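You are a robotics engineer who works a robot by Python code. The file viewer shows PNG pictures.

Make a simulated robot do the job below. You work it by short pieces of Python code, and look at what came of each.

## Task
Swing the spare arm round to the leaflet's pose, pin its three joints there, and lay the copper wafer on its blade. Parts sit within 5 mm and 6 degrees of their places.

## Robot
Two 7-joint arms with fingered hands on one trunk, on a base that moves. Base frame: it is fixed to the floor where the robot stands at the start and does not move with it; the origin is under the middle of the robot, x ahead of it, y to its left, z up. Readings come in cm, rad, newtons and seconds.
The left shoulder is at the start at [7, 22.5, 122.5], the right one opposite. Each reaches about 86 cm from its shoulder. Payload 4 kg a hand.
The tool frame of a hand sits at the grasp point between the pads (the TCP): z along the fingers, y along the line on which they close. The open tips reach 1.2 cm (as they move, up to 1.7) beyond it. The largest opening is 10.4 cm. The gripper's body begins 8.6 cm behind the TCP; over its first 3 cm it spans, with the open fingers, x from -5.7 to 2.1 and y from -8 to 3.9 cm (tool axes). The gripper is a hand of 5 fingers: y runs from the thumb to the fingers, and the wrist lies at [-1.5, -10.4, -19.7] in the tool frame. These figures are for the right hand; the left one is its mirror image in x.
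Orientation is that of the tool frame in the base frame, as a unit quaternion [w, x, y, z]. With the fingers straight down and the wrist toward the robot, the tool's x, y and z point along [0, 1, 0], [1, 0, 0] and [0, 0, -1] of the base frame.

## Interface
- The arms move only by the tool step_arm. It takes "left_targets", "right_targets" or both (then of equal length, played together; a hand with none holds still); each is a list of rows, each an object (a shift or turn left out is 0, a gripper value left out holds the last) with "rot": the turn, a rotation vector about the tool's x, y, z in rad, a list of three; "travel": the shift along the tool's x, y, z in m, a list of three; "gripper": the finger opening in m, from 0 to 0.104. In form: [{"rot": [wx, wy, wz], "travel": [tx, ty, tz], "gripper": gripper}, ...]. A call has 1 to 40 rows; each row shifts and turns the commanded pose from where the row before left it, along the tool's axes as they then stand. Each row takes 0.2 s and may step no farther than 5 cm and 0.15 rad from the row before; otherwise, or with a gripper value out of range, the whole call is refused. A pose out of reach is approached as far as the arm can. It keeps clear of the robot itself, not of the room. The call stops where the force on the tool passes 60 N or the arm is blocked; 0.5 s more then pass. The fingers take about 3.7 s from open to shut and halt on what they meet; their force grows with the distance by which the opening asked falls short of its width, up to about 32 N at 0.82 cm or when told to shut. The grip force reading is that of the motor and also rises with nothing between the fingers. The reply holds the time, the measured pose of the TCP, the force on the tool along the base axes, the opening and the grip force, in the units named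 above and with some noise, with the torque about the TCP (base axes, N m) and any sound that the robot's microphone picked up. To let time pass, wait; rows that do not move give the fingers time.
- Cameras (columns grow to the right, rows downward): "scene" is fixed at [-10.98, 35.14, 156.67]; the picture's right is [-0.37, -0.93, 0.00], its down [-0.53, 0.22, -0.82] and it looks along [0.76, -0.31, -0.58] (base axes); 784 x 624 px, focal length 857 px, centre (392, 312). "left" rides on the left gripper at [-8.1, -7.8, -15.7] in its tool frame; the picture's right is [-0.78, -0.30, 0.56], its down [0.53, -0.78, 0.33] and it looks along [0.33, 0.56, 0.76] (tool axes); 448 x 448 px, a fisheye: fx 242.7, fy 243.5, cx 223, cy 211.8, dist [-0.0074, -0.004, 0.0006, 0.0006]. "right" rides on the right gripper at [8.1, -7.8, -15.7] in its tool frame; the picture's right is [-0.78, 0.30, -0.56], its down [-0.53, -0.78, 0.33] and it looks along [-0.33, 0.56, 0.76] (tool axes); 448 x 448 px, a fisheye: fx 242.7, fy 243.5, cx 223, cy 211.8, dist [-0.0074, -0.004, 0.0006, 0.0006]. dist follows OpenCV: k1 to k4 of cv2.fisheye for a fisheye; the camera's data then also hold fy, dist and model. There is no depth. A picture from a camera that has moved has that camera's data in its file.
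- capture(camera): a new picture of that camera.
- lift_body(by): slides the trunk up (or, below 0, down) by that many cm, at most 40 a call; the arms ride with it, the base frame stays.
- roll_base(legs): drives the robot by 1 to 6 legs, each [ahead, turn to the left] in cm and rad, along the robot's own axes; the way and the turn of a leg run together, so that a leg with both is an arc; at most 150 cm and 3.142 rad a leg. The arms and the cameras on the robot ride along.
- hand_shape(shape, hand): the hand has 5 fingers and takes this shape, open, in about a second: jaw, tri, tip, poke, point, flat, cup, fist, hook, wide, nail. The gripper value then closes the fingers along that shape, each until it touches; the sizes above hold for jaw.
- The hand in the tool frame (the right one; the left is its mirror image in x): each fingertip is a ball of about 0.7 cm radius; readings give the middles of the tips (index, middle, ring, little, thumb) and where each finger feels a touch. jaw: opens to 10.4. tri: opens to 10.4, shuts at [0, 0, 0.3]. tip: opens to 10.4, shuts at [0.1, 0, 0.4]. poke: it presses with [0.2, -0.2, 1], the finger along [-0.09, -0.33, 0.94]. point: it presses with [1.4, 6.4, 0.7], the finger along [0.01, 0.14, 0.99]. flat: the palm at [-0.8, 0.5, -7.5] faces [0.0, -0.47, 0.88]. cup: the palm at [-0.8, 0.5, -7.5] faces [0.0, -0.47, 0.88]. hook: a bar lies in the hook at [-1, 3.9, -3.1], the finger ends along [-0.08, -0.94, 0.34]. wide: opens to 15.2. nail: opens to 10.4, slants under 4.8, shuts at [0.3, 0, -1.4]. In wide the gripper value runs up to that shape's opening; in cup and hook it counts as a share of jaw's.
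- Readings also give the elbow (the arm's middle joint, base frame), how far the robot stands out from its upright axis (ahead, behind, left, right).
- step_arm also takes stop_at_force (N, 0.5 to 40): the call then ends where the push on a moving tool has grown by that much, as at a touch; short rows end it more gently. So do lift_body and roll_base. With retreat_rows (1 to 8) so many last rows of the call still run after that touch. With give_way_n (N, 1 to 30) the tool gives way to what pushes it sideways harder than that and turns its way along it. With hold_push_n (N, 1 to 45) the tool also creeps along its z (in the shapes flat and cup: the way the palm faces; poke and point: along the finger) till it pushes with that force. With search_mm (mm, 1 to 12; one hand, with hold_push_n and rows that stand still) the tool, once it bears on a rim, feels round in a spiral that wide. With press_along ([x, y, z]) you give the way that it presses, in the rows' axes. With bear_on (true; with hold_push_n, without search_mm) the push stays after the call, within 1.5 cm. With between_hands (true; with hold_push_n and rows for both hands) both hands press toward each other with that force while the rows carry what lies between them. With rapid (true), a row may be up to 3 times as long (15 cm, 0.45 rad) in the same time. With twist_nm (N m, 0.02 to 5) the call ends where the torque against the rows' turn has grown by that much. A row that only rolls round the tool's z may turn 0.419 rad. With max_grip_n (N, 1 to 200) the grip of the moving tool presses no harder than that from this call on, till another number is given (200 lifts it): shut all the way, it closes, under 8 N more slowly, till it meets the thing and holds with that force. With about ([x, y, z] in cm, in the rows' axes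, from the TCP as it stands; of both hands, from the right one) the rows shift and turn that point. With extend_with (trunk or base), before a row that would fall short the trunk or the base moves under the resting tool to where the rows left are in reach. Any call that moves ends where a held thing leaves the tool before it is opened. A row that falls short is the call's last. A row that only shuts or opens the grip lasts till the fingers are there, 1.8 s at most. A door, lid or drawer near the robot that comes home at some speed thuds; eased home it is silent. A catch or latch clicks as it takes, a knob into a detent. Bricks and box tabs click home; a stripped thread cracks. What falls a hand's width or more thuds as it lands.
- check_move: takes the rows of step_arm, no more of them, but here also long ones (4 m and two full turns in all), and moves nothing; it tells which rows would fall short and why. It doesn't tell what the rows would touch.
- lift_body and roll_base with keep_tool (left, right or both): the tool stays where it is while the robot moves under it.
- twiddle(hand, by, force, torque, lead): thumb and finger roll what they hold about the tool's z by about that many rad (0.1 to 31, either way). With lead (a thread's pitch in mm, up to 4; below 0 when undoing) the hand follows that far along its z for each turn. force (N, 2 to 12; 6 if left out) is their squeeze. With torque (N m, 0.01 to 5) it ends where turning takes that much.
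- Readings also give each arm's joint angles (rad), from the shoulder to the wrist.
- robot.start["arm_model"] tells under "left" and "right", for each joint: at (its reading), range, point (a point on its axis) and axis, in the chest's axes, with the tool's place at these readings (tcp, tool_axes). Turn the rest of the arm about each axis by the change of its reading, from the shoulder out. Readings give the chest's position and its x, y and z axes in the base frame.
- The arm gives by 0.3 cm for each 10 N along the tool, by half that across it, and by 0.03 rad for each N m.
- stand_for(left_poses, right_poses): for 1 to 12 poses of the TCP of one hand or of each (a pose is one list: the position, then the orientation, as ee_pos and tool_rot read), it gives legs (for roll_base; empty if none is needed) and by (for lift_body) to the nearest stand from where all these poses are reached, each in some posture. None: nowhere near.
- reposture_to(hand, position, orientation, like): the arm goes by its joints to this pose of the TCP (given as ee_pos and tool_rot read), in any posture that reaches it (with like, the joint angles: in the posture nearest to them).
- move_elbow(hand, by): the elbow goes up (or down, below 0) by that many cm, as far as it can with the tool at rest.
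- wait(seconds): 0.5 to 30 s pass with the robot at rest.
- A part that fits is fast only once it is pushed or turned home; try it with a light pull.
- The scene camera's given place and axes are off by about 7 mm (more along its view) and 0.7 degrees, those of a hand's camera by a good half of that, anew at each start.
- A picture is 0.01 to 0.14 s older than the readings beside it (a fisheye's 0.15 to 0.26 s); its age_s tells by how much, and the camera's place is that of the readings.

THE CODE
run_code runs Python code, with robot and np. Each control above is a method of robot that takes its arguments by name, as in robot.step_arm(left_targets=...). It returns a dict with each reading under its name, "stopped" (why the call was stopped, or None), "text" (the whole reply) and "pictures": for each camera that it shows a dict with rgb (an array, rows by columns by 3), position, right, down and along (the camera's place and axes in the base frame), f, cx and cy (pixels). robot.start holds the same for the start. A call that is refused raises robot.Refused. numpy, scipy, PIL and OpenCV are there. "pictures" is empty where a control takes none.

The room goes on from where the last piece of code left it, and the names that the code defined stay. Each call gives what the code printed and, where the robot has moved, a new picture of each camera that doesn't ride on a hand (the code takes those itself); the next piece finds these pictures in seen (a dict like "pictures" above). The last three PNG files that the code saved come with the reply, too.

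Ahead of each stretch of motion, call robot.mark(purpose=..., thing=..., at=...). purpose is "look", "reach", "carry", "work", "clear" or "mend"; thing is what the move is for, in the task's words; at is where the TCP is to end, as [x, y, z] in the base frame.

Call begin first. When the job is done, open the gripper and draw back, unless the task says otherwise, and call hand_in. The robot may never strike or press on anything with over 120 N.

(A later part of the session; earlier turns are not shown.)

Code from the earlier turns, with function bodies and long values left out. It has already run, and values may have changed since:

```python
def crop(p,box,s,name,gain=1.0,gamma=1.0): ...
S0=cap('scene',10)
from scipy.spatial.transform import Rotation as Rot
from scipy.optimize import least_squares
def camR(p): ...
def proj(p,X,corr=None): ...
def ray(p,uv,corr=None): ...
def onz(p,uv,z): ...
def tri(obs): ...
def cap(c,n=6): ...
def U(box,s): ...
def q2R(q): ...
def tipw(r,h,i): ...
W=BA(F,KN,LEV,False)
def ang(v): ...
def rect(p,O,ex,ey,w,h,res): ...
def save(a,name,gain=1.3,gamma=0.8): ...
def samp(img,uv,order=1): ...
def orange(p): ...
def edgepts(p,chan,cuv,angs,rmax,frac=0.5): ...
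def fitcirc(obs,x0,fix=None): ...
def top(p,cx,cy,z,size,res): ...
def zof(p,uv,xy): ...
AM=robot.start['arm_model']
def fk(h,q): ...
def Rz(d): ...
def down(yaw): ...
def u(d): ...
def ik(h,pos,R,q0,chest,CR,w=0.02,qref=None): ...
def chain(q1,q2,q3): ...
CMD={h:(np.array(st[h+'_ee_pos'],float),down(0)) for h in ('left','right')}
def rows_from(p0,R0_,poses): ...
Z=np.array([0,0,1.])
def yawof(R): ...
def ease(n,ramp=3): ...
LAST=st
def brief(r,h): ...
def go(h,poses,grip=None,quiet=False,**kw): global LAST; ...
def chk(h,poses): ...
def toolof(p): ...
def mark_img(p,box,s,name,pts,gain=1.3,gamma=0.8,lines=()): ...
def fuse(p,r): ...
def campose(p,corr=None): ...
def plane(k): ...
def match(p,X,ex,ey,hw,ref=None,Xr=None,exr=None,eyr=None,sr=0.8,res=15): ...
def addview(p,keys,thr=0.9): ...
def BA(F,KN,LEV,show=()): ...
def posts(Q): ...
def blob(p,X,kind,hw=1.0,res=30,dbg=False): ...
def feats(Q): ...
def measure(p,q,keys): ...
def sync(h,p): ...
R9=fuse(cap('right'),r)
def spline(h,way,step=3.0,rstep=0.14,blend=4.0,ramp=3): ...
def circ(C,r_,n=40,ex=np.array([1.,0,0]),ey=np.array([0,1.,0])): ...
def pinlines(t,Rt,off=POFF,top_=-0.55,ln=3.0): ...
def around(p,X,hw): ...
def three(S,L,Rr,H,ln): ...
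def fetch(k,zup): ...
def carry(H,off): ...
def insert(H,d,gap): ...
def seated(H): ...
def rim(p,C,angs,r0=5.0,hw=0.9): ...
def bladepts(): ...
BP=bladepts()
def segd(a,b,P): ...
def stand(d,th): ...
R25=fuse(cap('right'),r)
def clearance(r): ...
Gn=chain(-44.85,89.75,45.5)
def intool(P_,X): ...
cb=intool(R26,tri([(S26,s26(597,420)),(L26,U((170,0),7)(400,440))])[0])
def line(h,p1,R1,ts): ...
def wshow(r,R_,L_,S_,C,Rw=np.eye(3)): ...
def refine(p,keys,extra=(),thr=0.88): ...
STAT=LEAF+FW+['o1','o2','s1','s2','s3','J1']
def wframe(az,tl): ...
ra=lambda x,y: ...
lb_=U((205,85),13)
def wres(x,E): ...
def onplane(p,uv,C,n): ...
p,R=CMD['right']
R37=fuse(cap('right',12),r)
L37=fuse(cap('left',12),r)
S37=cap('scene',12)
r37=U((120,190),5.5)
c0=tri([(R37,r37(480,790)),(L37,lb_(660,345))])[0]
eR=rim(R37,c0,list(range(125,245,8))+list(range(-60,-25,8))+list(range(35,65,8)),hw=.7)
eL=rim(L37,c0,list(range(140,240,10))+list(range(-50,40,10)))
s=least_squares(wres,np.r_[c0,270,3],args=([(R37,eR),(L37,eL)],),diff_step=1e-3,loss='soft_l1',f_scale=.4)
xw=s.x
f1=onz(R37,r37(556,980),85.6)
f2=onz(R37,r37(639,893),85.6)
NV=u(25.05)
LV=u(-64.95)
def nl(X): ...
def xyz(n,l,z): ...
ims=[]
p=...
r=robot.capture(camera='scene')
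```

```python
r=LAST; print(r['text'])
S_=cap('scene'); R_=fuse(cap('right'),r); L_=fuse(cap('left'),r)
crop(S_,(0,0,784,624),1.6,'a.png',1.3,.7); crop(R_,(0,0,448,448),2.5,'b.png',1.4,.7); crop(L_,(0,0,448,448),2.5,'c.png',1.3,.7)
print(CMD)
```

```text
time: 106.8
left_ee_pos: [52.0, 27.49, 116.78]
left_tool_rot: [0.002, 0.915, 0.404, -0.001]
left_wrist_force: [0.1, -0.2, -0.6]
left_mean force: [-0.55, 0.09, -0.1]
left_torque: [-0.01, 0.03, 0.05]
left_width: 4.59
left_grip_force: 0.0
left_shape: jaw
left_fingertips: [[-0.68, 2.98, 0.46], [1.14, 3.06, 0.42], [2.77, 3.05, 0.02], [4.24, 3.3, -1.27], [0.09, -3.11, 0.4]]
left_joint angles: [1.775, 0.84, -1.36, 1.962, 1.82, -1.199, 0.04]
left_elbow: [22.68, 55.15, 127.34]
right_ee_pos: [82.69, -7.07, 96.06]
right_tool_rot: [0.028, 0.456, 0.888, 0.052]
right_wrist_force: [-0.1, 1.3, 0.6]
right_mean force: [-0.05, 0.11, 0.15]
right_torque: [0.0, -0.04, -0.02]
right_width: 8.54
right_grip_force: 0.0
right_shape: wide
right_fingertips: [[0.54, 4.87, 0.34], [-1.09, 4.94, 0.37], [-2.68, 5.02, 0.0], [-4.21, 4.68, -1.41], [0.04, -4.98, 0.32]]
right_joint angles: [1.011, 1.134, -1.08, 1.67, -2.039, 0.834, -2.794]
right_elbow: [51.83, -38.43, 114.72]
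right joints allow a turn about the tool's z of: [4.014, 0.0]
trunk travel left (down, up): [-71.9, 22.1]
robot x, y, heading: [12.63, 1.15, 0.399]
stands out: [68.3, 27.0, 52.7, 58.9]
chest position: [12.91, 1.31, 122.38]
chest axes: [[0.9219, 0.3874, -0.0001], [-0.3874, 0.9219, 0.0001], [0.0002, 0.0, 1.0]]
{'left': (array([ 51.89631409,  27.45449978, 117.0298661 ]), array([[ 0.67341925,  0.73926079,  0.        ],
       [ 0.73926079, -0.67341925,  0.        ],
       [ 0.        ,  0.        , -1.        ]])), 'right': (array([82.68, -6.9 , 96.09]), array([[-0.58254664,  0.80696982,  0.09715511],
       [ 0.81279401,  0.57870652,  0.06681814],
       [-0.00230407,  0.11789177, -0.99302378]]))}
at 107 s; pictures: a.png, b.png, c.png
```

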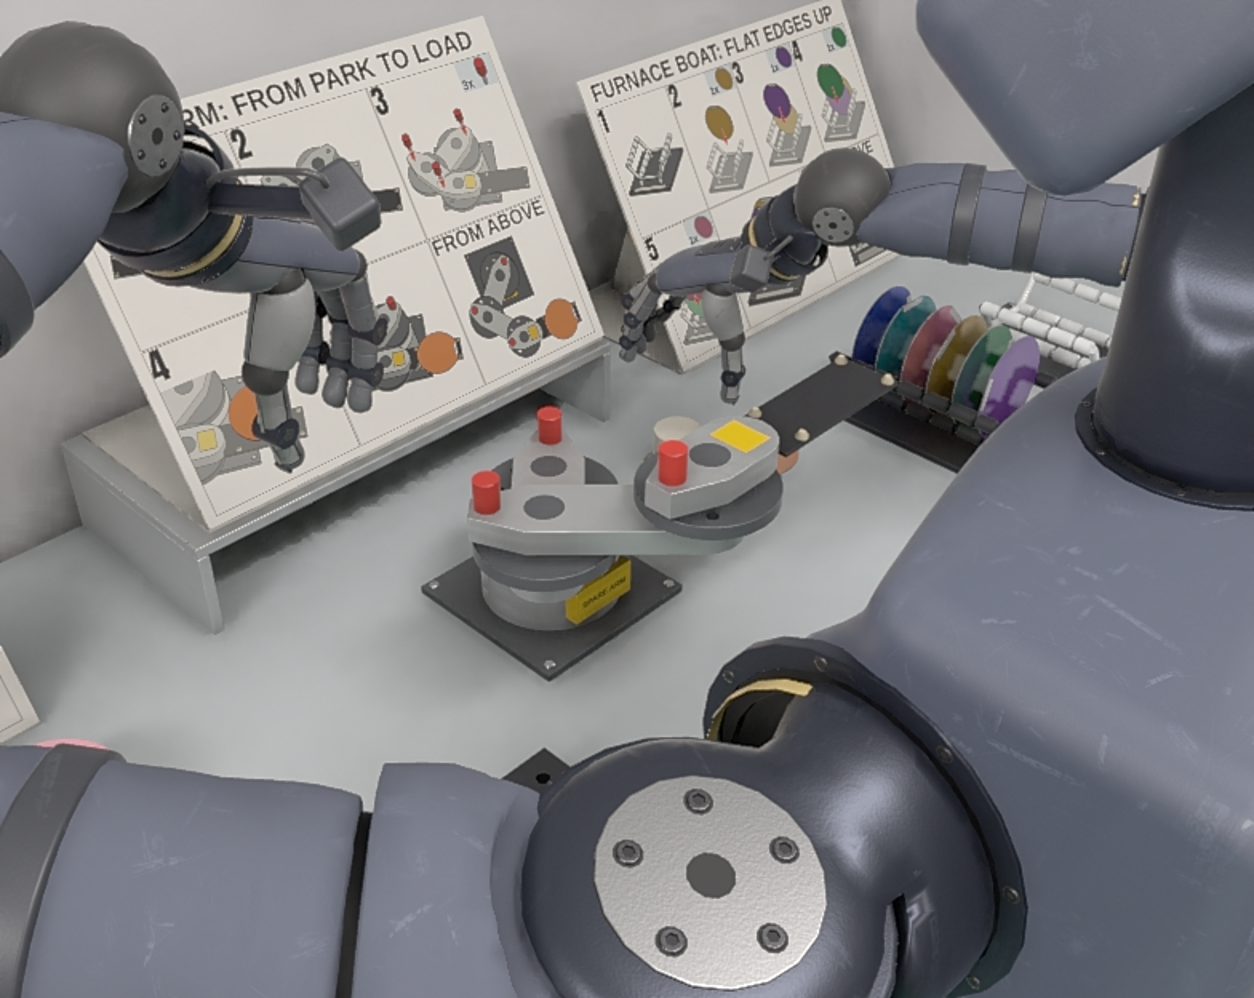

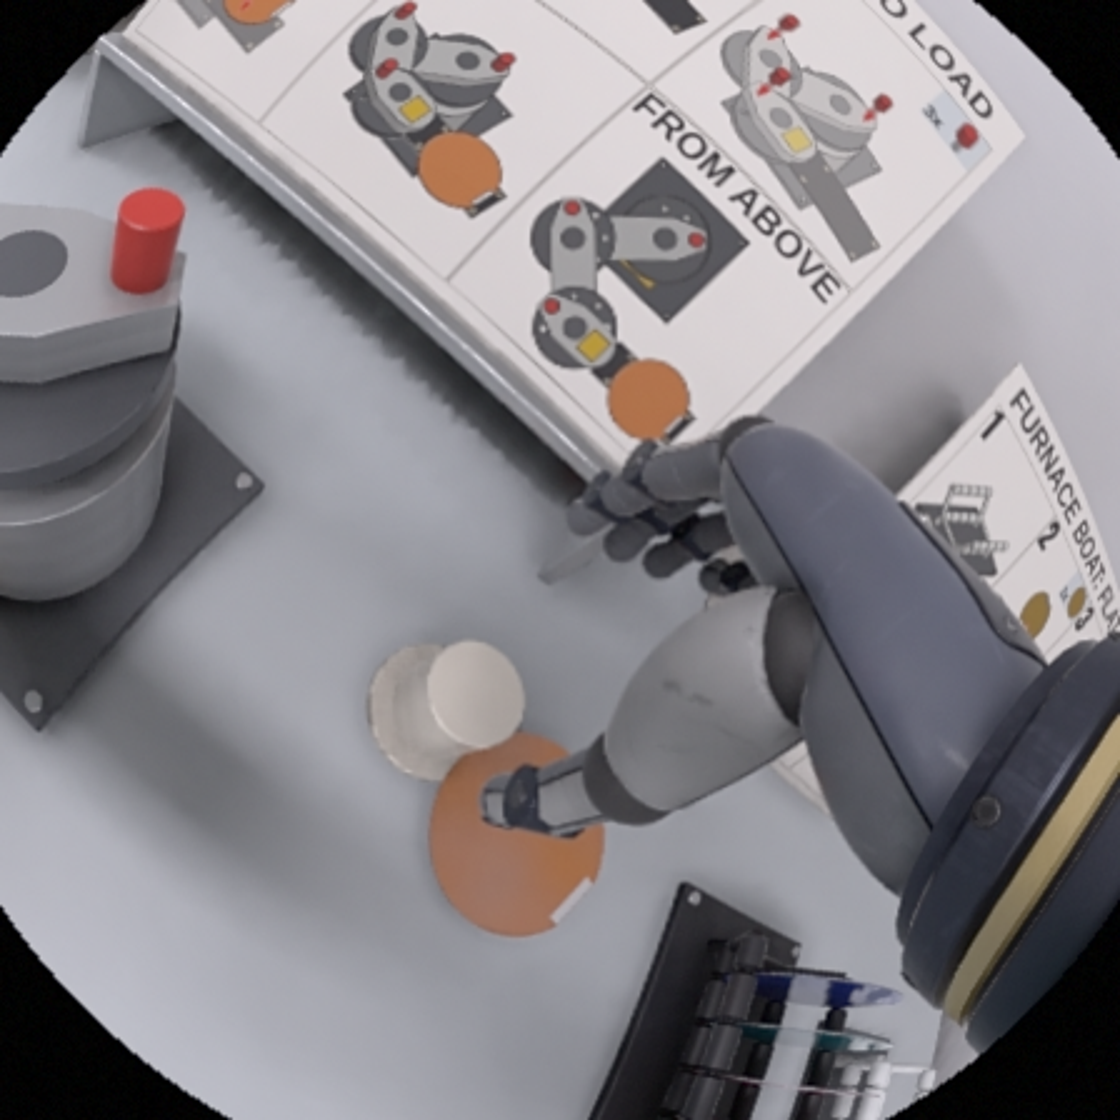

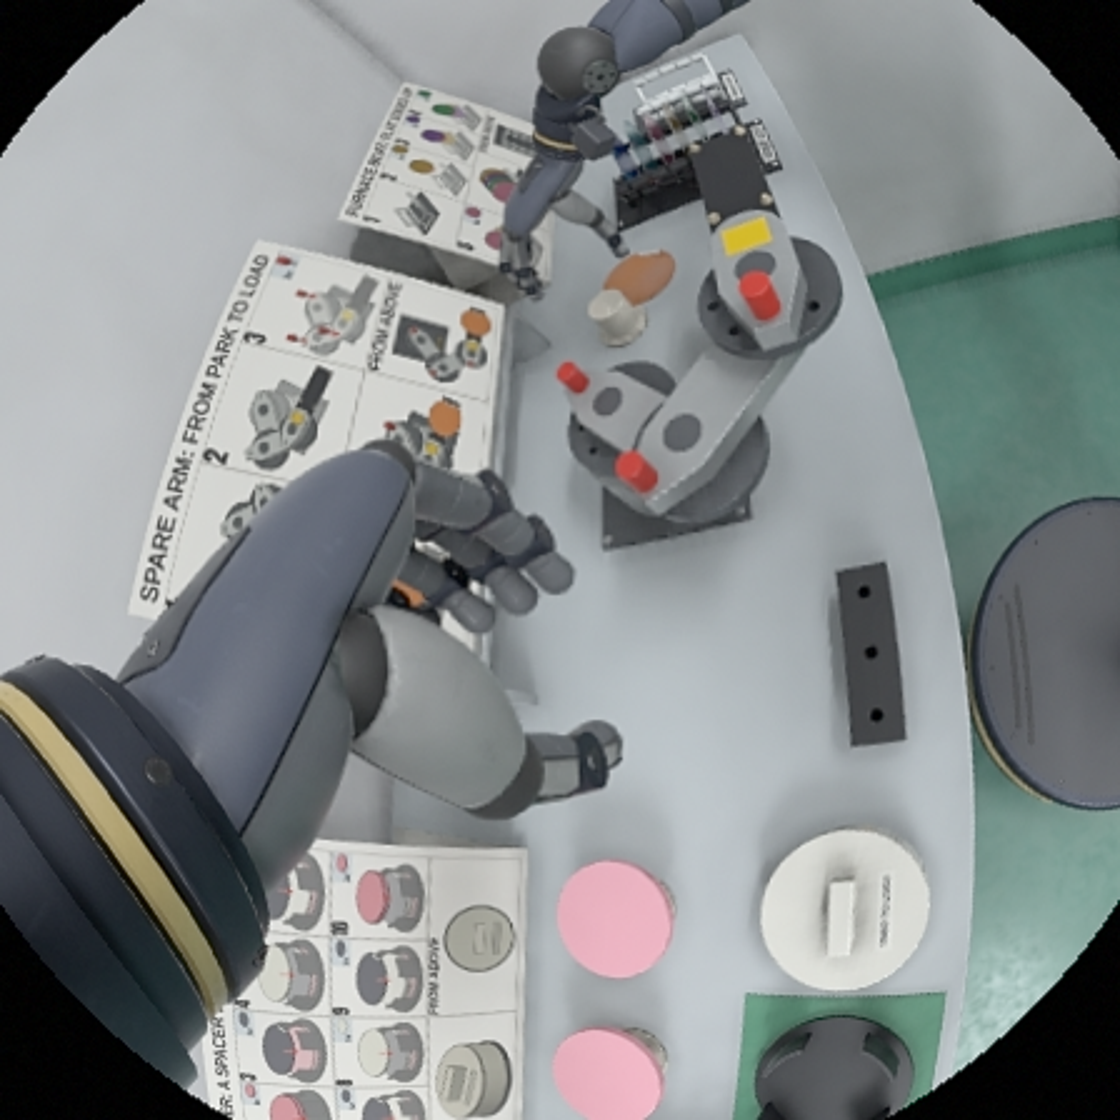

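```python
r=LAST
chest=np.array(r['chest position']); CR=np.array(r['chest axes']).T; q0=np.array(r['right_joint angles'])
tips=np.array(r['right_fingertips'])
Wt=np.array([83.7,-14.4,85.6])
def leanR(yaw,rho,pit=0): return down(yaw)@Rot.from_rotvec(np.radians(rho)*np.array([0,1.,0])).as_matrix()@Rot.from_rotvec(np.radians(pit)*np.array([1.,0,0])).as_matrix()
print(np.array(AM['right']['range']).T)
for yaw in (5,15,25):
  for rho in (28,33,38):
    R=leanR(yaw,rho); ct=Wt+2.5*u(182)+0.7*Z; P=ct-R@tips[2]
    q,e,pts=ik('right',P,R,q0,chest,CR)
    cam=P+R@cb; back=-24*u(22.9)
    print(yaw,rho,'P',P.round(1),'e',round(e,2),q.round(2),'tipz',((P+tips@R.T)[:,2]-ct[2]).round(2),'cam',nl(cam),'cl',round(segd(cam,cam+back,BP),1),'wr',nl(pts[5]),'el',nl(pts[3]),'back',nl(P+R@np.array([-5.8,3.9,-12.9])))
mark_img(R_,(130,240,290,400),6,'a.png',[Wt,Wt+2.5*u(182),Wt+4.7*u(-88)],1.4,.7,lines=[circ(Wt,5)])
```

```text
[[-1.15192 -0.40143 -2.56563  0.03491 -2.86234 -2.00713 -3.00197]
 [ 2.96706  2.56563  2.56563  2.51327  2.86234  2.00713  3.00197]]
5 28 P [ 76.  -12.6  87.6] e 0.01 [ 0.63  1.36 -1.08  1.79 -2.16  0.44 -2.  ] tipz [1.21 0.42 0.   0.53 0.99] cam [ 55.19  40.82 107.45] cl 2.6 wr [ 50.08  49.93 104.27] el [ 22.89  59.19 116.09] back [63.36 55.4  96.23]
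5 33 P [ 76.  -12.7  87.8] e 0.01 [ 0.64  1.38 -1.11  1.76 -2.01  0.32 -2.09] tipz [1.47 0.56 0.   0.35 1.21] cam [ 54.55  42.56 107.55] cl 3.7 wr [ 49.56  51.38 103.49] el [ 22.52  59.32 116.55] back [63.07 56.18 95.42]
5 38 P [ 76.  -12.8  87.9] e 0.0 [ 0.67  1.4  -1.19  1.73 -1.73  0.21 -2.31] tipz [1.71 0.69 0.   0.17 1.42] cam [ 53.92  44.3  107.49] cl 5.0 wr [ 49.05  52.75 102.57] el [ 22.35  59.42 116.97] back [62.81 56.89 94.54]
15 28 P [ 75.7 -13.5  87.6] e 0.0 [ 0.72  1.38 -1.16  1.7  -1.62  0.39 -2.63] tipz [1.21 0.42 0.   0.53 0.99] cam [ 54.21  43.05 107.45] cl 4.0 wr [ 50.76  52.91 104.27] el [ 23.06  59.29 116.79] back [64.79 55.99 96.23]
15 33 P [ 75.8 -13.6  87.8] e 0.01 [ 0.63  1.37 -1.07  1.66 -1.34  0.36 -2.88] tipz [1.47 0.56 0.   0.35 1.21] cam [ 53.89  44.87 107.55] cl 5.6 wr [ 50.5   54.41 103.49] el [ 22.64  59.27 116.35] back [64.64 56.81 95.42]
15 38 P [ 75.8 -13.7  87.9] e 0.01 [ 0.17  1.26 -0.49  1.61 -1.3   0.51 -3.  ] tipz [1.71 0.69 0.   0.17 1.42] cam [ 53.57  46.7  107.49] cl 7.2 wr [ 50.24  55.85 102.58] el [ 20.7   58.3  111.87] back [64.51 57.55 94.54]
25 28 P [ 75.7 -14.5  87.6] e 1.03 [ 0.18  1.19 -0.38  1.63 -1.57  0.73 -3.  ] tipz [1.21 0.42 0.   0.53 0.99] cam [ 53.64  45.41 107.45] cl 6.0 wr [ 51.8   54.72 104.72] el [ 21.32  57.55 109.99] back [66.3  56.32 96.23]
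25 33 P [ 75.7 -14.6  87.8] e 2.15 [ 0.11  1.11 -0.23  1.61 -1.57  0.81 -3.  ] tipz [1.47 0.56 0.   0.35 1.21] cam [ 53.64  47.27 107.55] cl 7.8 wr [ 51.66  55.25 104.56] el [ 20.78  56.56 107.67] back [66.3  57.15 95.42]
25 38 P [ 75.8 -14.7  87.9] e 3.17 [ 0.08  1.03 -0.11  1.6  -1.57  0.9  -3.  ] tipz [1.71 0.69 0.   0.17 1.42] cam [ 53.64  49.12 107.49] cl 9.5 wr [ 51.54  55.92 104.35] el [ 20.5   55.35 105.43] back [66.3  57.91 94.54]
at 107 s; pictures: a.png
```

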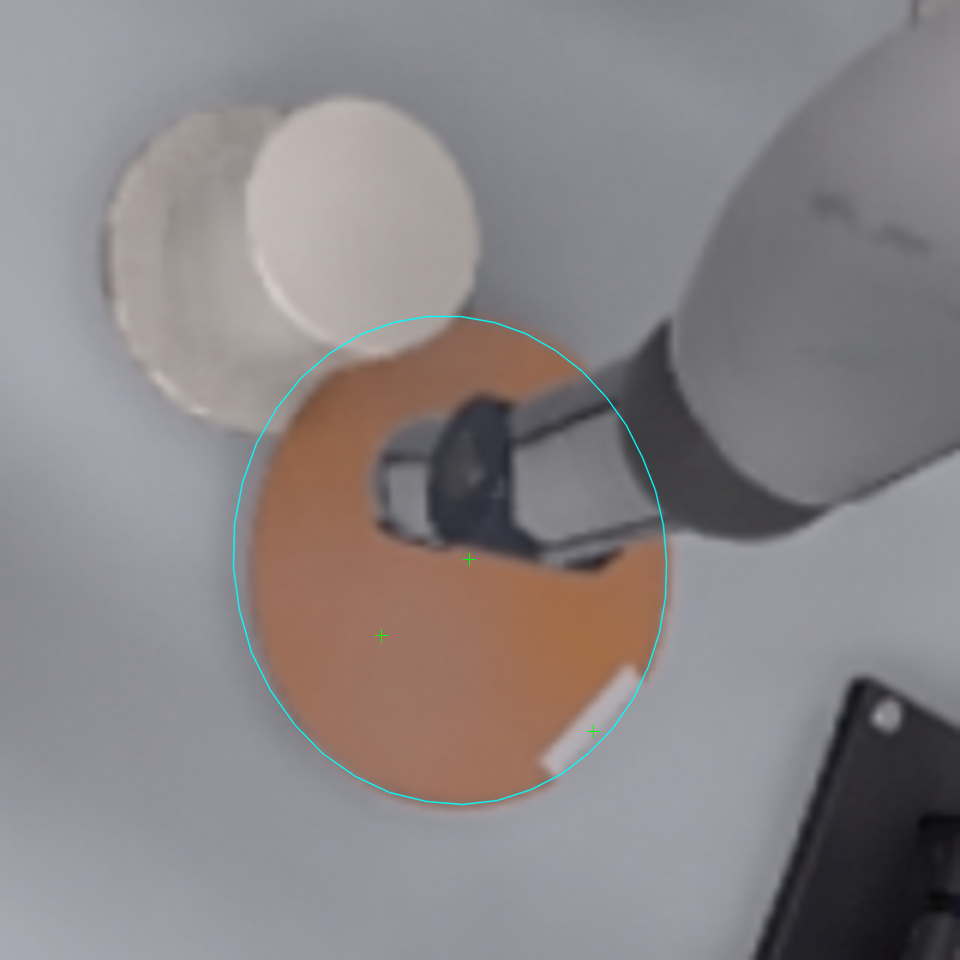

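```python
Rd=leanR(8,32); ct=Wt+0.6*NV+0.5*LV; ct[2]=87.5; Pd=ct-Rd@tips[2]
ts=ease(11,0.35) if True else None
print(np.round(ts,2))
poses=line('right',Pd,Rd,ts)
p0=CMD['right'][0]
for p_,t in zip(poses,ts): p_[0][2]=p0[2]+(Pd[2]-p0[2])*t**1.6
ped=np.array([83.15,-7.1])
for p_,R,_ in poses:
    T=p_+tips@R.T; dr=np.maximum(np.linalg.norm(T[:,:2]-ped,axis=1)-2.15,0); dz=np.maximum(T[:,2]-89.55,0); cam=p_+R@cb
    print(p_.round(1),'ped clr',(np.hypot(dr,dz)-.7).min().round(1),'cam',round(segd(cam,cam+1e-3,BP),1))
chk('right',poses)
```

```text
[0.09 0.18 0.27 0.36 0.45 0.55 0.64 0.73 0.82 0.91 1.  ]
[82.4 -7.5 95.9] ped clr 5.9 cam 9.3
[82.  -8.  95.6] ped clr 5.7 cam 9.3
[81.7 -8.6 95.2] ped clr 5.1 cam 9.2
[81.4 -9.1 94.7] ped clr 4.5 cam 9.0
[81.1 -9.7 94.1] ped clr 3.8 cam 8.6
[ 80.8 -10.3  93.4] ped clr 3.1 cam 8.2
[ 80.4 -10.8  92.6] ped clr 2.5 cam 7.7
[ 80.1 -11.4  91.8] ped clr 1.8 cam 7.2
[ 79.8 -11.9  90.9] ped clr 1.2 cam 6.8
[ 79.5 -12.5  89.9] ped clr 1.2 cam 6.5
[ 79.2 -13.   88.9] ped clr 1.8 cam 6.5
11 every row is in reach
at 107 s; pictures: scene
```

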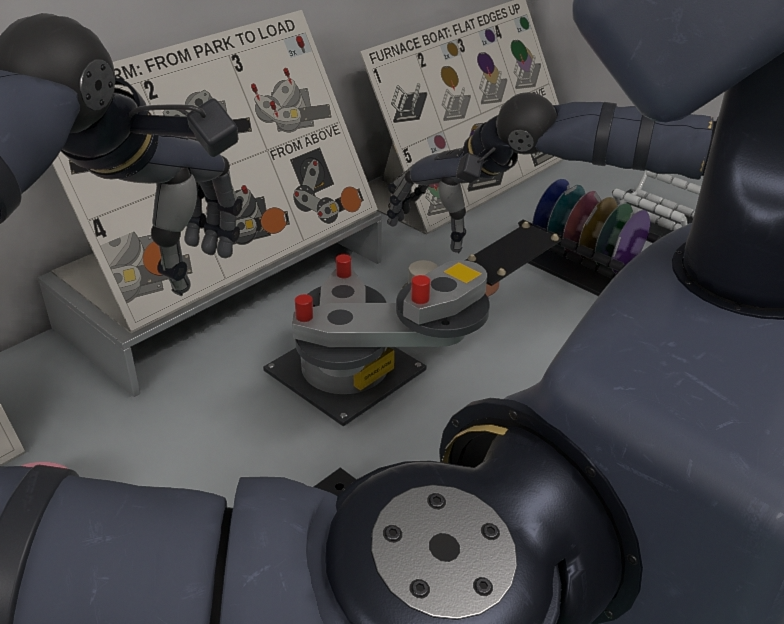

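```python
ts=ease(12,3); poses=line('right',Pd,Rd,ts)
for p_,t in zip(poses,ts):
    p_[0][:2]=p0[:2]+(Pd-p0)[:2]*(1-(1-t)**1.4); p_[0][2]=p0[2]+(Pd[2]-p0[2])*t**1.6
robot.mark(purpose='mend',thing='copper wafer',at=[float(v) for v in Pd-1.0*Z])
r=go('right',poses,stop_at_force=None) if False else go('right',poses)
print(tipw(r,'right',2))
R_=fuse(cap('right'),r); L_=fuse(cap('left'),r)
T=[tipw(r,'right',i) for i in range(5)]
mark_img(R_,(110,120,350,360),4,'a.png',T,1.4,.7,lines=[circ(Wt,5)])
mark_img(L_,around(L_,Wt+6*Z,70),7,'b.png',T,1.3,.7,lines=[circ(Wt,5)])
```

```text
t 109.5 stopped None | pos [79.18, -13.11, 88.76] yaw 7.96 z [-0.074  0.524] | cmd [ 79.17 -13.05  88.92] 8.0
right_wrist_force: [-0.3, -0.1, 0.5]
right_torque: [-0.02, 0.05, 0.0]
right_width: 8.54
right_grip_force: 0.0
right_shape: wide
right_fingertips: [[0.54, 4.87, 0.34], [-1.09, 4.94, 0.37], [-2.68, 5.02, 0.0], [-4.21, 4.68, -1.41], [0.04, -4.98, 0.32]]
right_joint angles: [0.698, 1.323, -1.07, 1.627, -1.672, 0.412, -2.492]
right_elbow: [46.66, -43.39, 115.71]
right joints allow a turn about the tool's z of: [2.967, 0.0]
[ 84.46434099 -14.66783785  87.33462933]
at 110 s; pictures: scene, a.png, b.png
```

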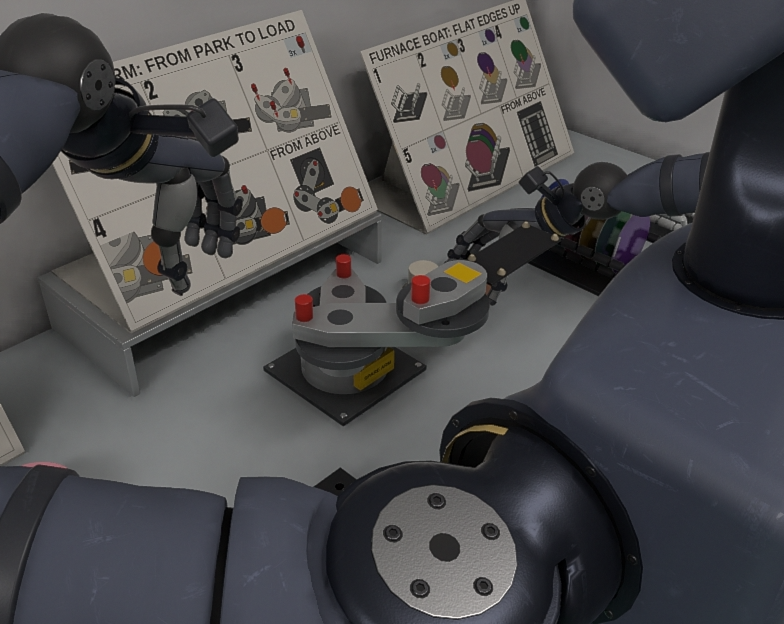

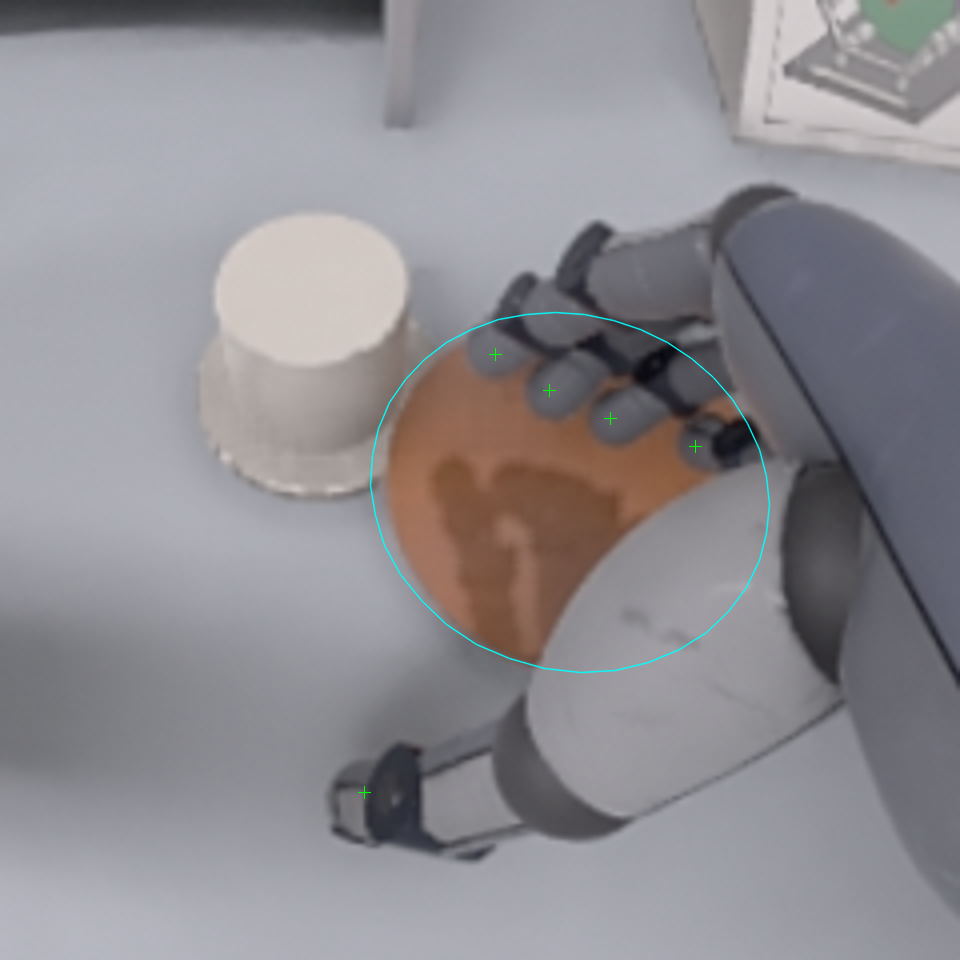

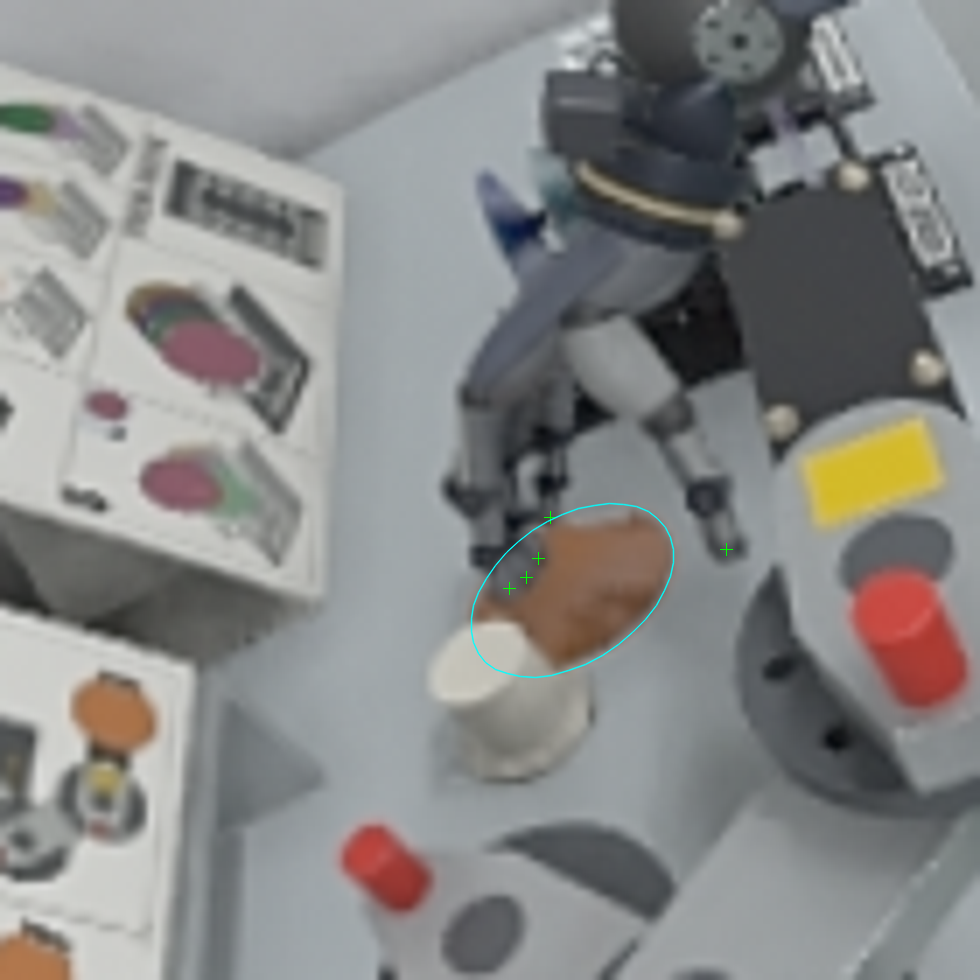

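```python
P=CMD['right'][0]
dz=np.cumsum([0.2,0.2,0.15]+[0.1]*12)
robot.mark(purpose='mend',thing='copper wafer',at=[float(v) for v in P-1.2*Z])
r=go('right',[[P-d*Z,Rd,None] for d in dz],stop_at_force=1.5)
print(tipw(r,'right',2))
```

```text
t 112.4 stopped stopped in row 12 (right hand): the force on the tool changed by as much as was asked; the commanded pose now lies on the row's line, as far along as the tool got | pos [79.3, -13.18, 87.68] yaw 8.08 z [-0.074  0.52 ] | cmd [ 79.3  -13.18  87.68] 8.08
right_wrist_force: [0.1, -0.9, 0.7]
right_torque: [-0.02, -0.07, 0.04]
right_width: 8.54
right_grip_force: 0.0
right_shape: wide
right_fingertips: [[0.54, 4.87, 0.34], [-1.09, 4.94, 0.37], [-2.68, 5.02, 0.0], [-4.21, 4.68, -1.41], [0.04, -4.98, 0.32]]
right_touch: [-, -, [-3.16, 5.19, 0.84], -, -]
right_joint angles: [0.682, 1.306, -1.075, 1.604, -1.67, 0.391, -2.512]
right_elbow: [46.89, -42.55, 115.04]
right joints allow a turn about the tool's z of: [0.0, 0.0]
stopped in row 12 (right hand): the force on the tool changed by as much as was asked; the commanded pose now lies on the row's line, as far along as the tool got
[ 84.59128715 -14.73274337  86.27498457]
at 112 s; pictures: scene
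```

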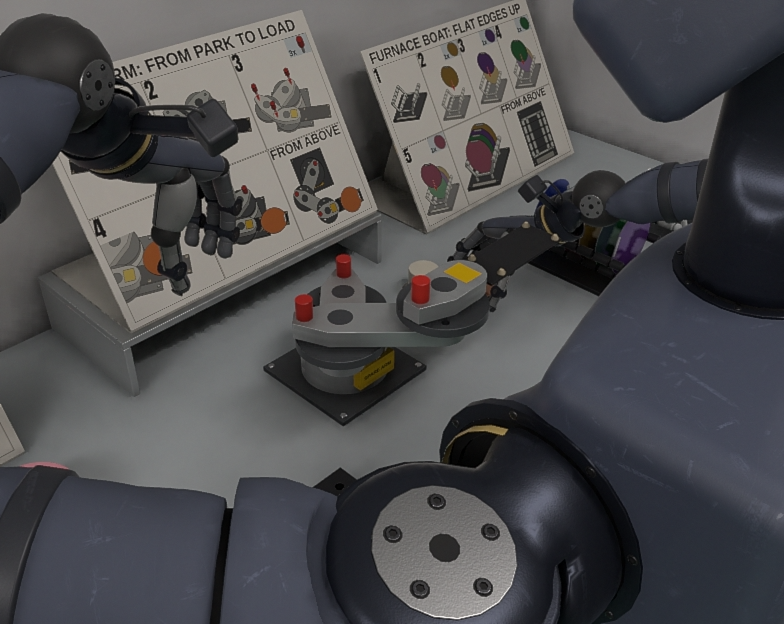

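```python
R0_=fuse(cap('right'),r)
P,Rc=CMD['right']; d=u(204)
pa=[float(v) for v in Rc.T@(-Z)]
ss=[0,0,0.2,0.55,1.0,1.5,2.0,2.5,2.85,3.0]
robot.mark(purpose='mend',thing='copper wafer',at=[float(v) for v in P+3*d])
r=go('right',[[P+s*d,Rc,None] for s in ss],hold_push_n=3,press_along=pa,bear_on=True)
print(tipw(r,'right',2))
R_=fuse(cap('right'),r); L_=fuse(cap('left'),r)
T=[tipw(r,'right',i) for i in range(5)]
Wt=np.array([83.8,-14.8,85.3])
mark_img(R0_,(110,120,350,360),4,'a.png',[],1.4,.7,lines=[circ(Wt,5)])
mark_img(R_,(110,120,350,360),4,'b.png',T,1.4,.7,lines=[circ(Wt,5),circ(Wt+3*d,5)])
mark_img(L_,around(L_,Wt+6*Z,70),7,'c.png',T,1.3,.7,lines=[circ(Wt,5)])
```

```text
t 114.8 stopped None | pos [76.4, -14.43, 87.59] yaw 8.02 z [-0.07   0.524] | cmd [ 76.4  -14.43  87.59] 8.02
right_wrist_force: [1.2, -0.7, 2.7]
right_still pressing with: 3
right_torque: [-0.08, -0.19, 0.04]
right_width: 8.54
right_grip_force: 0.1
right_shape: wide
right_fingertips: [[0.54, 4.87, 0.34], [-1.09, 4.94, 0.37], [-2.77, 5.0, 0.01], [-4.21, 4.68, -1.41], [0.04, -4.98, 0.32]]
right_touch: [-, -, [-3.14, 5.22, 0.8], -, -]
right_joint angles: [0.623, 1.393, -1.091, 1.7, -1.707, 0.312, -2.447]
right_elbow: [45.08, -44.39, 116.98]
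right joints allow a turn about the tool's z of: [0.0, 0.0]
[ 81.68526772 -16.05425493  86.14060668]
at 115 s; pictures: scene, a.png, b.png, c.png
```

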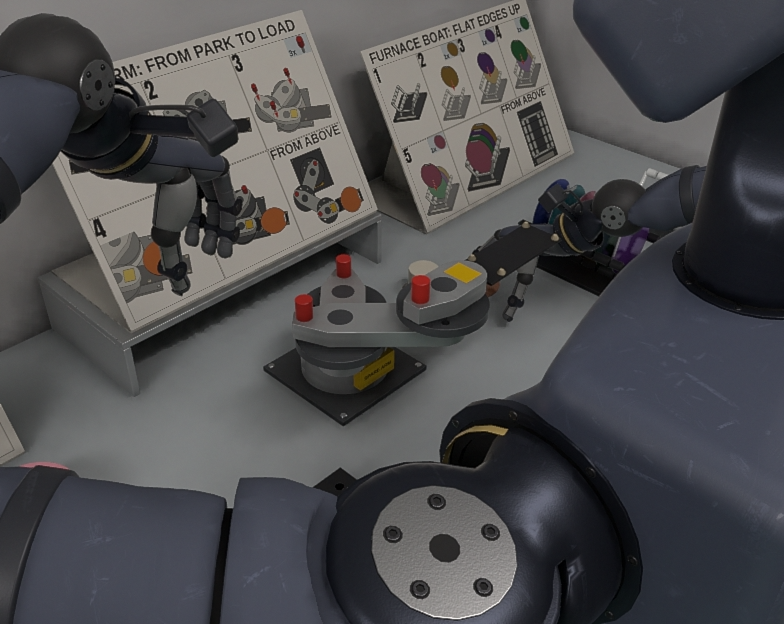

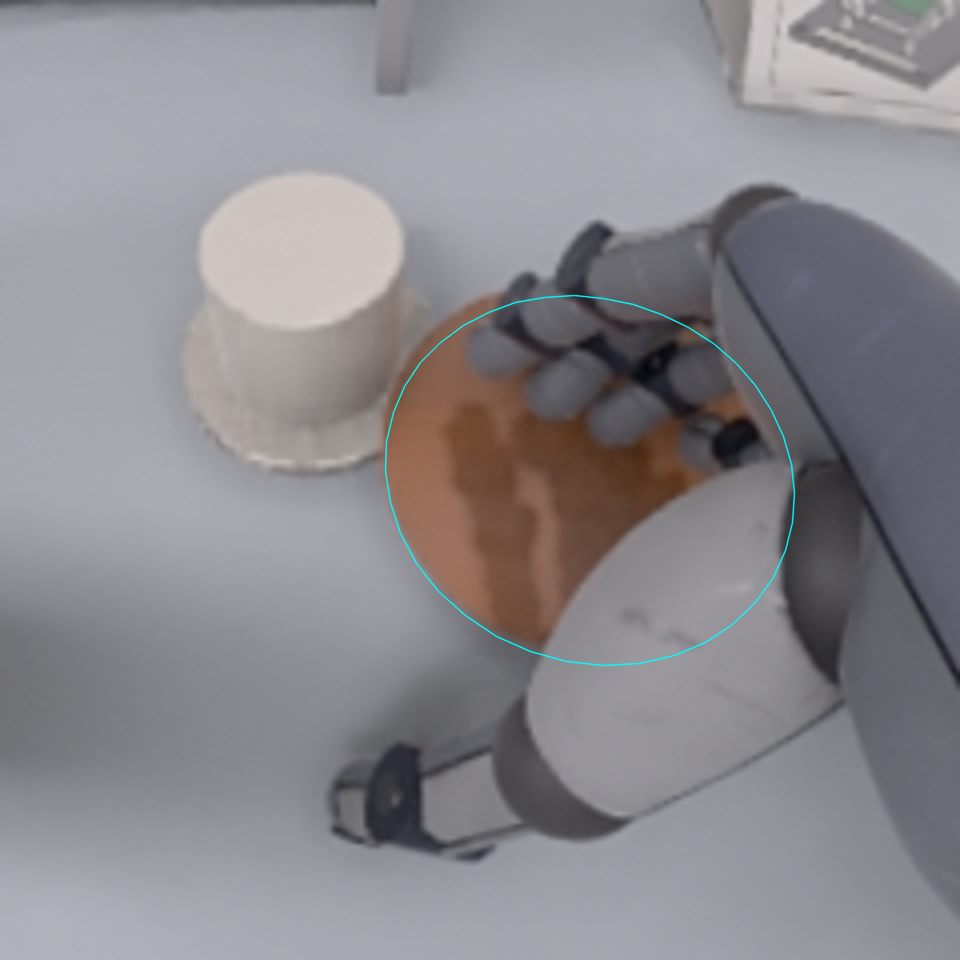

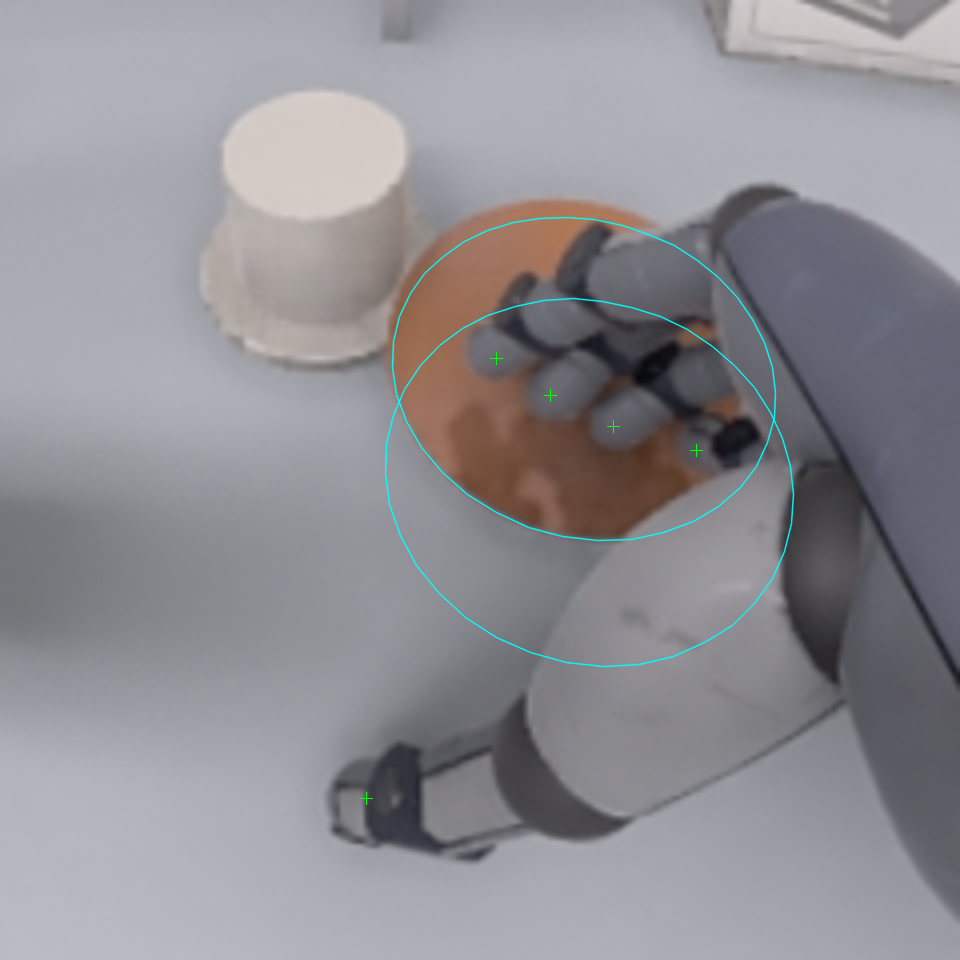

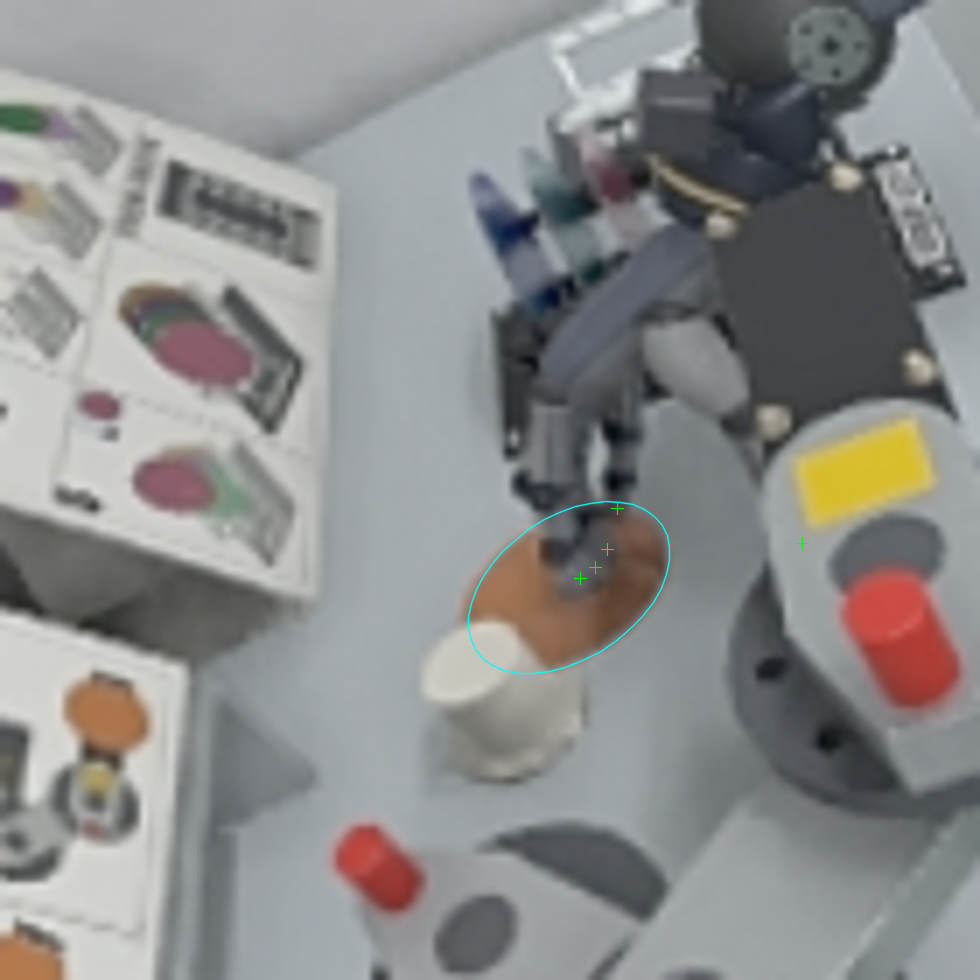

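```python
NL_=np.array([-3.15,5.2,0.82])
P,Rc=CMD['right']
N0=P+Rc@NL_; N1=Wt+5.9*u(25); N1[2]=N0[2]+0.55
ts=ease(9,2); poses=[[P+0.3*Z,Rc,None]]
for t in ts:
    X=N0+(N1-N0)*t; X[2]=N0[2]+0.55+0.55*np.sin(np.pi*t)**0.7
    poses.append([X-Rc@NL_,Rc,None])
robot.mark(purpose='mend',thing='copper wafer',at=[float(v) for v in poses[-1][0]-0.75*Z])
r=go('right',poses+[poses[-1]])
R_=fuse(cap('right'),r); L_=fuse(cap('left'),r)
T=[tipw(r,'right',i) for i in range(5)]
Nn=R_['tcp']+R_['Rt']@NL_; print(Nn)
mark_img(R_,(110,160,350,400),4,'a.png',T+[np.r_[Nn[:2],85.05]],1.4,.7,lines=[circ(Wt,5)])
mark_img(L_,around(L_,Wt+6*Z,70),7,'b.png',T,1.3,.7,lines=[circ(Wt,5)])
```

```text
t 117.0 stopped None | pos [83.68, -10.8, 88.02] yaw 8.05 z [-0.076  0.522] | cmd [ 83.67 -10.82  88.14] 8.02
right_wrist_force: [0.3, 0.2, 0.2]
right_torque: [0.01, 0.02, -0.02]
right_width: 8.54
right_grip_force: 0.1
right_shape: wide
right_fingertips: [[0.54, 4.87, 0.34], [-1.09, 4.94, 0.37], [-2.77, 4.9, -0.01], [-4.21, 4.68, -1.41], [0.04, -4.98, 0.32]]
right_joint angles: [0.763, 1.155, -1.033, 1.429, -1.635, 0.503, -2.608]
right_elbow: [49.89, -39.66, 112.22]
right joints allow a turn about the tool's z of: [2.269, 0.0]
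[ 89.20839602 -12.22489415  85.67906025]
at 117 s; pictures: scene, a.png, b.png
```

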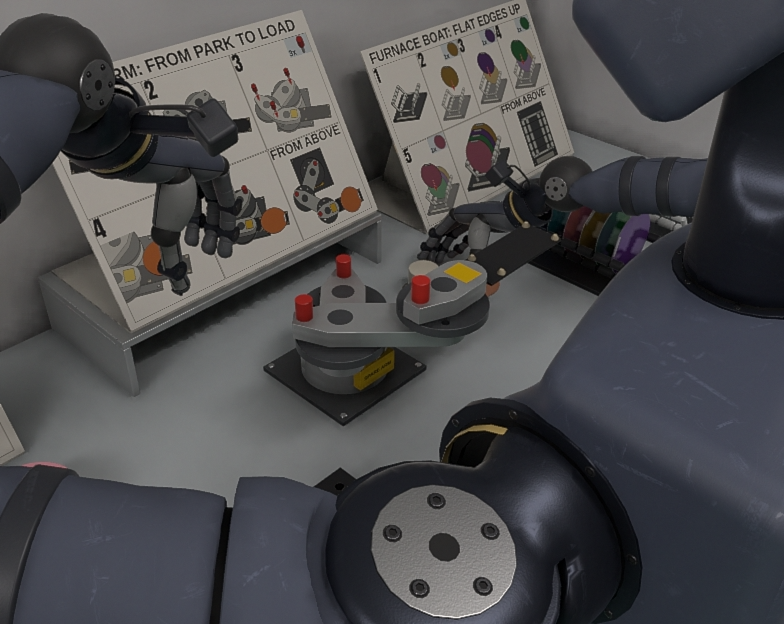

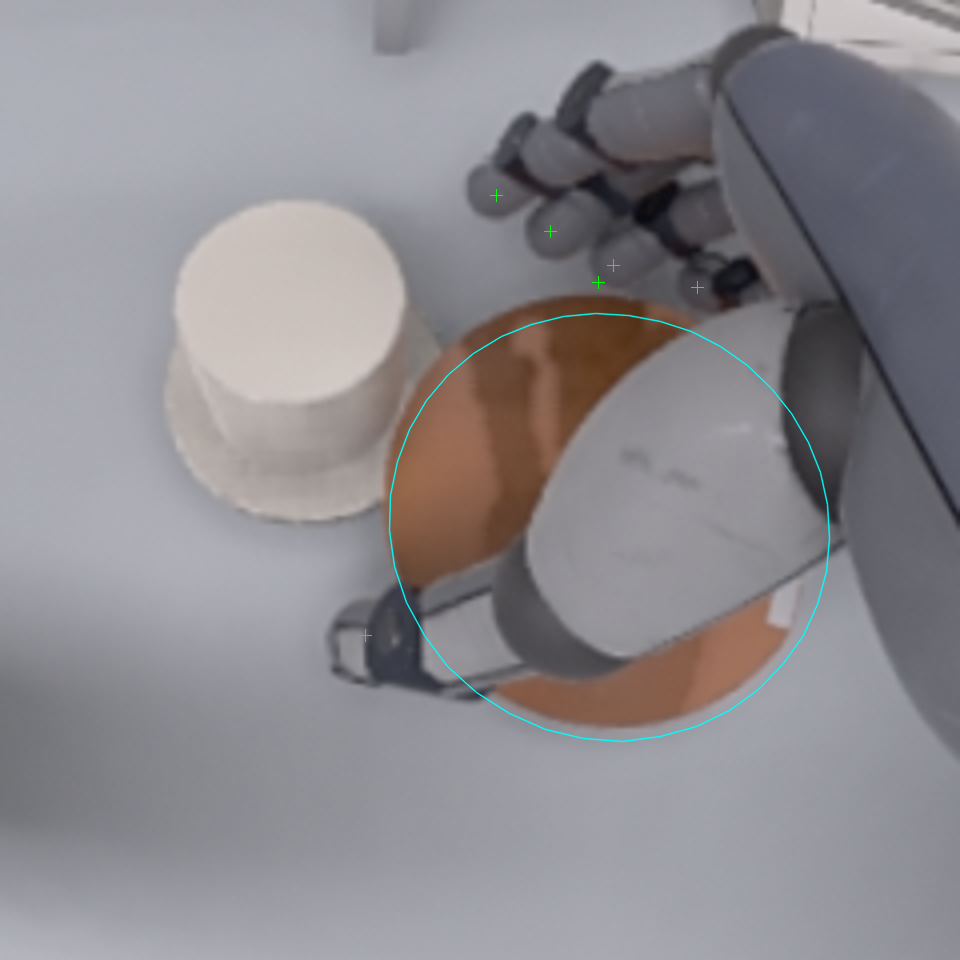

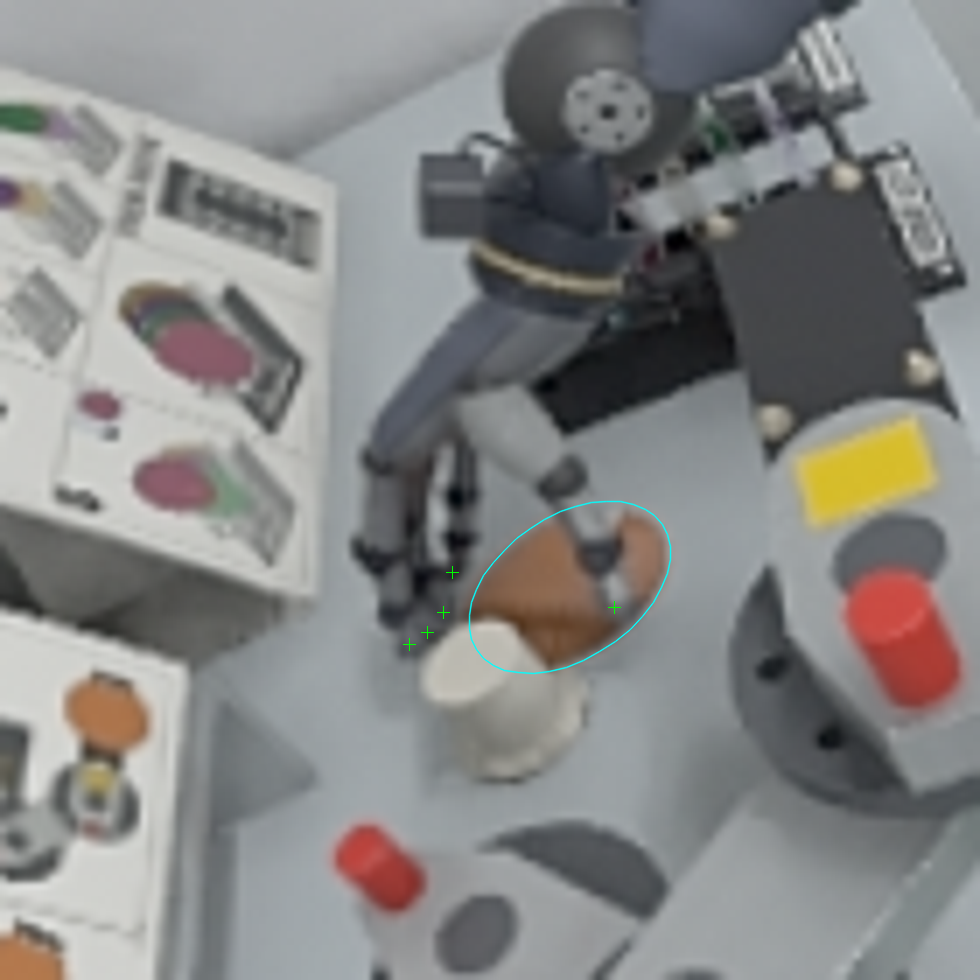

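```python
def wfit(p,C,angs=np.arange(0,360,5),it=2,hw=0.9):
    C=np.array(C,float)
    for k in range(it):
        E=rim(p,C,angs,hw=hw); X=np.array([onz(p,e,C[2]) for e in E])
        s=least_squares(lambda c:np.linalg.norm(X[:,:2]-c,axis=1)-5.0,C[:2],loss='cauchy',f_scale=0.06)
        C[:2]=s.x
    print('wafer',C.round(2),nl(C),'n',len(E),'inl',(np.abs(s.fun)<.1).sum(),'med',np.median(s.fun).round(3)); return C
W1=wfit(R_,Wt+0.4*u(10)); W2=wfit(L_,Wt); W3=wfit(R0_,Wt)
print('nail',nl(Nn),np.linalg.norm((Nn-W1)[:2]),ang(Nn-W1))
mark_img(R_,(110,160,350,400),4,'a.png',T+[np.r_[Nn[:2],85.05],W1],1.4,.7,lines=[circ(W1,5)])
```

```text
wafer [ 84.18 -14.52  85.3 ] [70.12 48.79 85.3 ] n 38 inl 26 med 0.029
wafer [ 83.8  -14.37  85.3 ] [69.84 48.5  85.3 ] n 30 inl 30 med -0.001
wafer [ 83.97 -14.65  85.3 ] [69.87 48.82 85.3 ] n 21 inl 19 med 0.002
nail [75.64 48.85 85.68] 5.525086849172833 24.500739882049764
at 117 s; pictures: a.png
```

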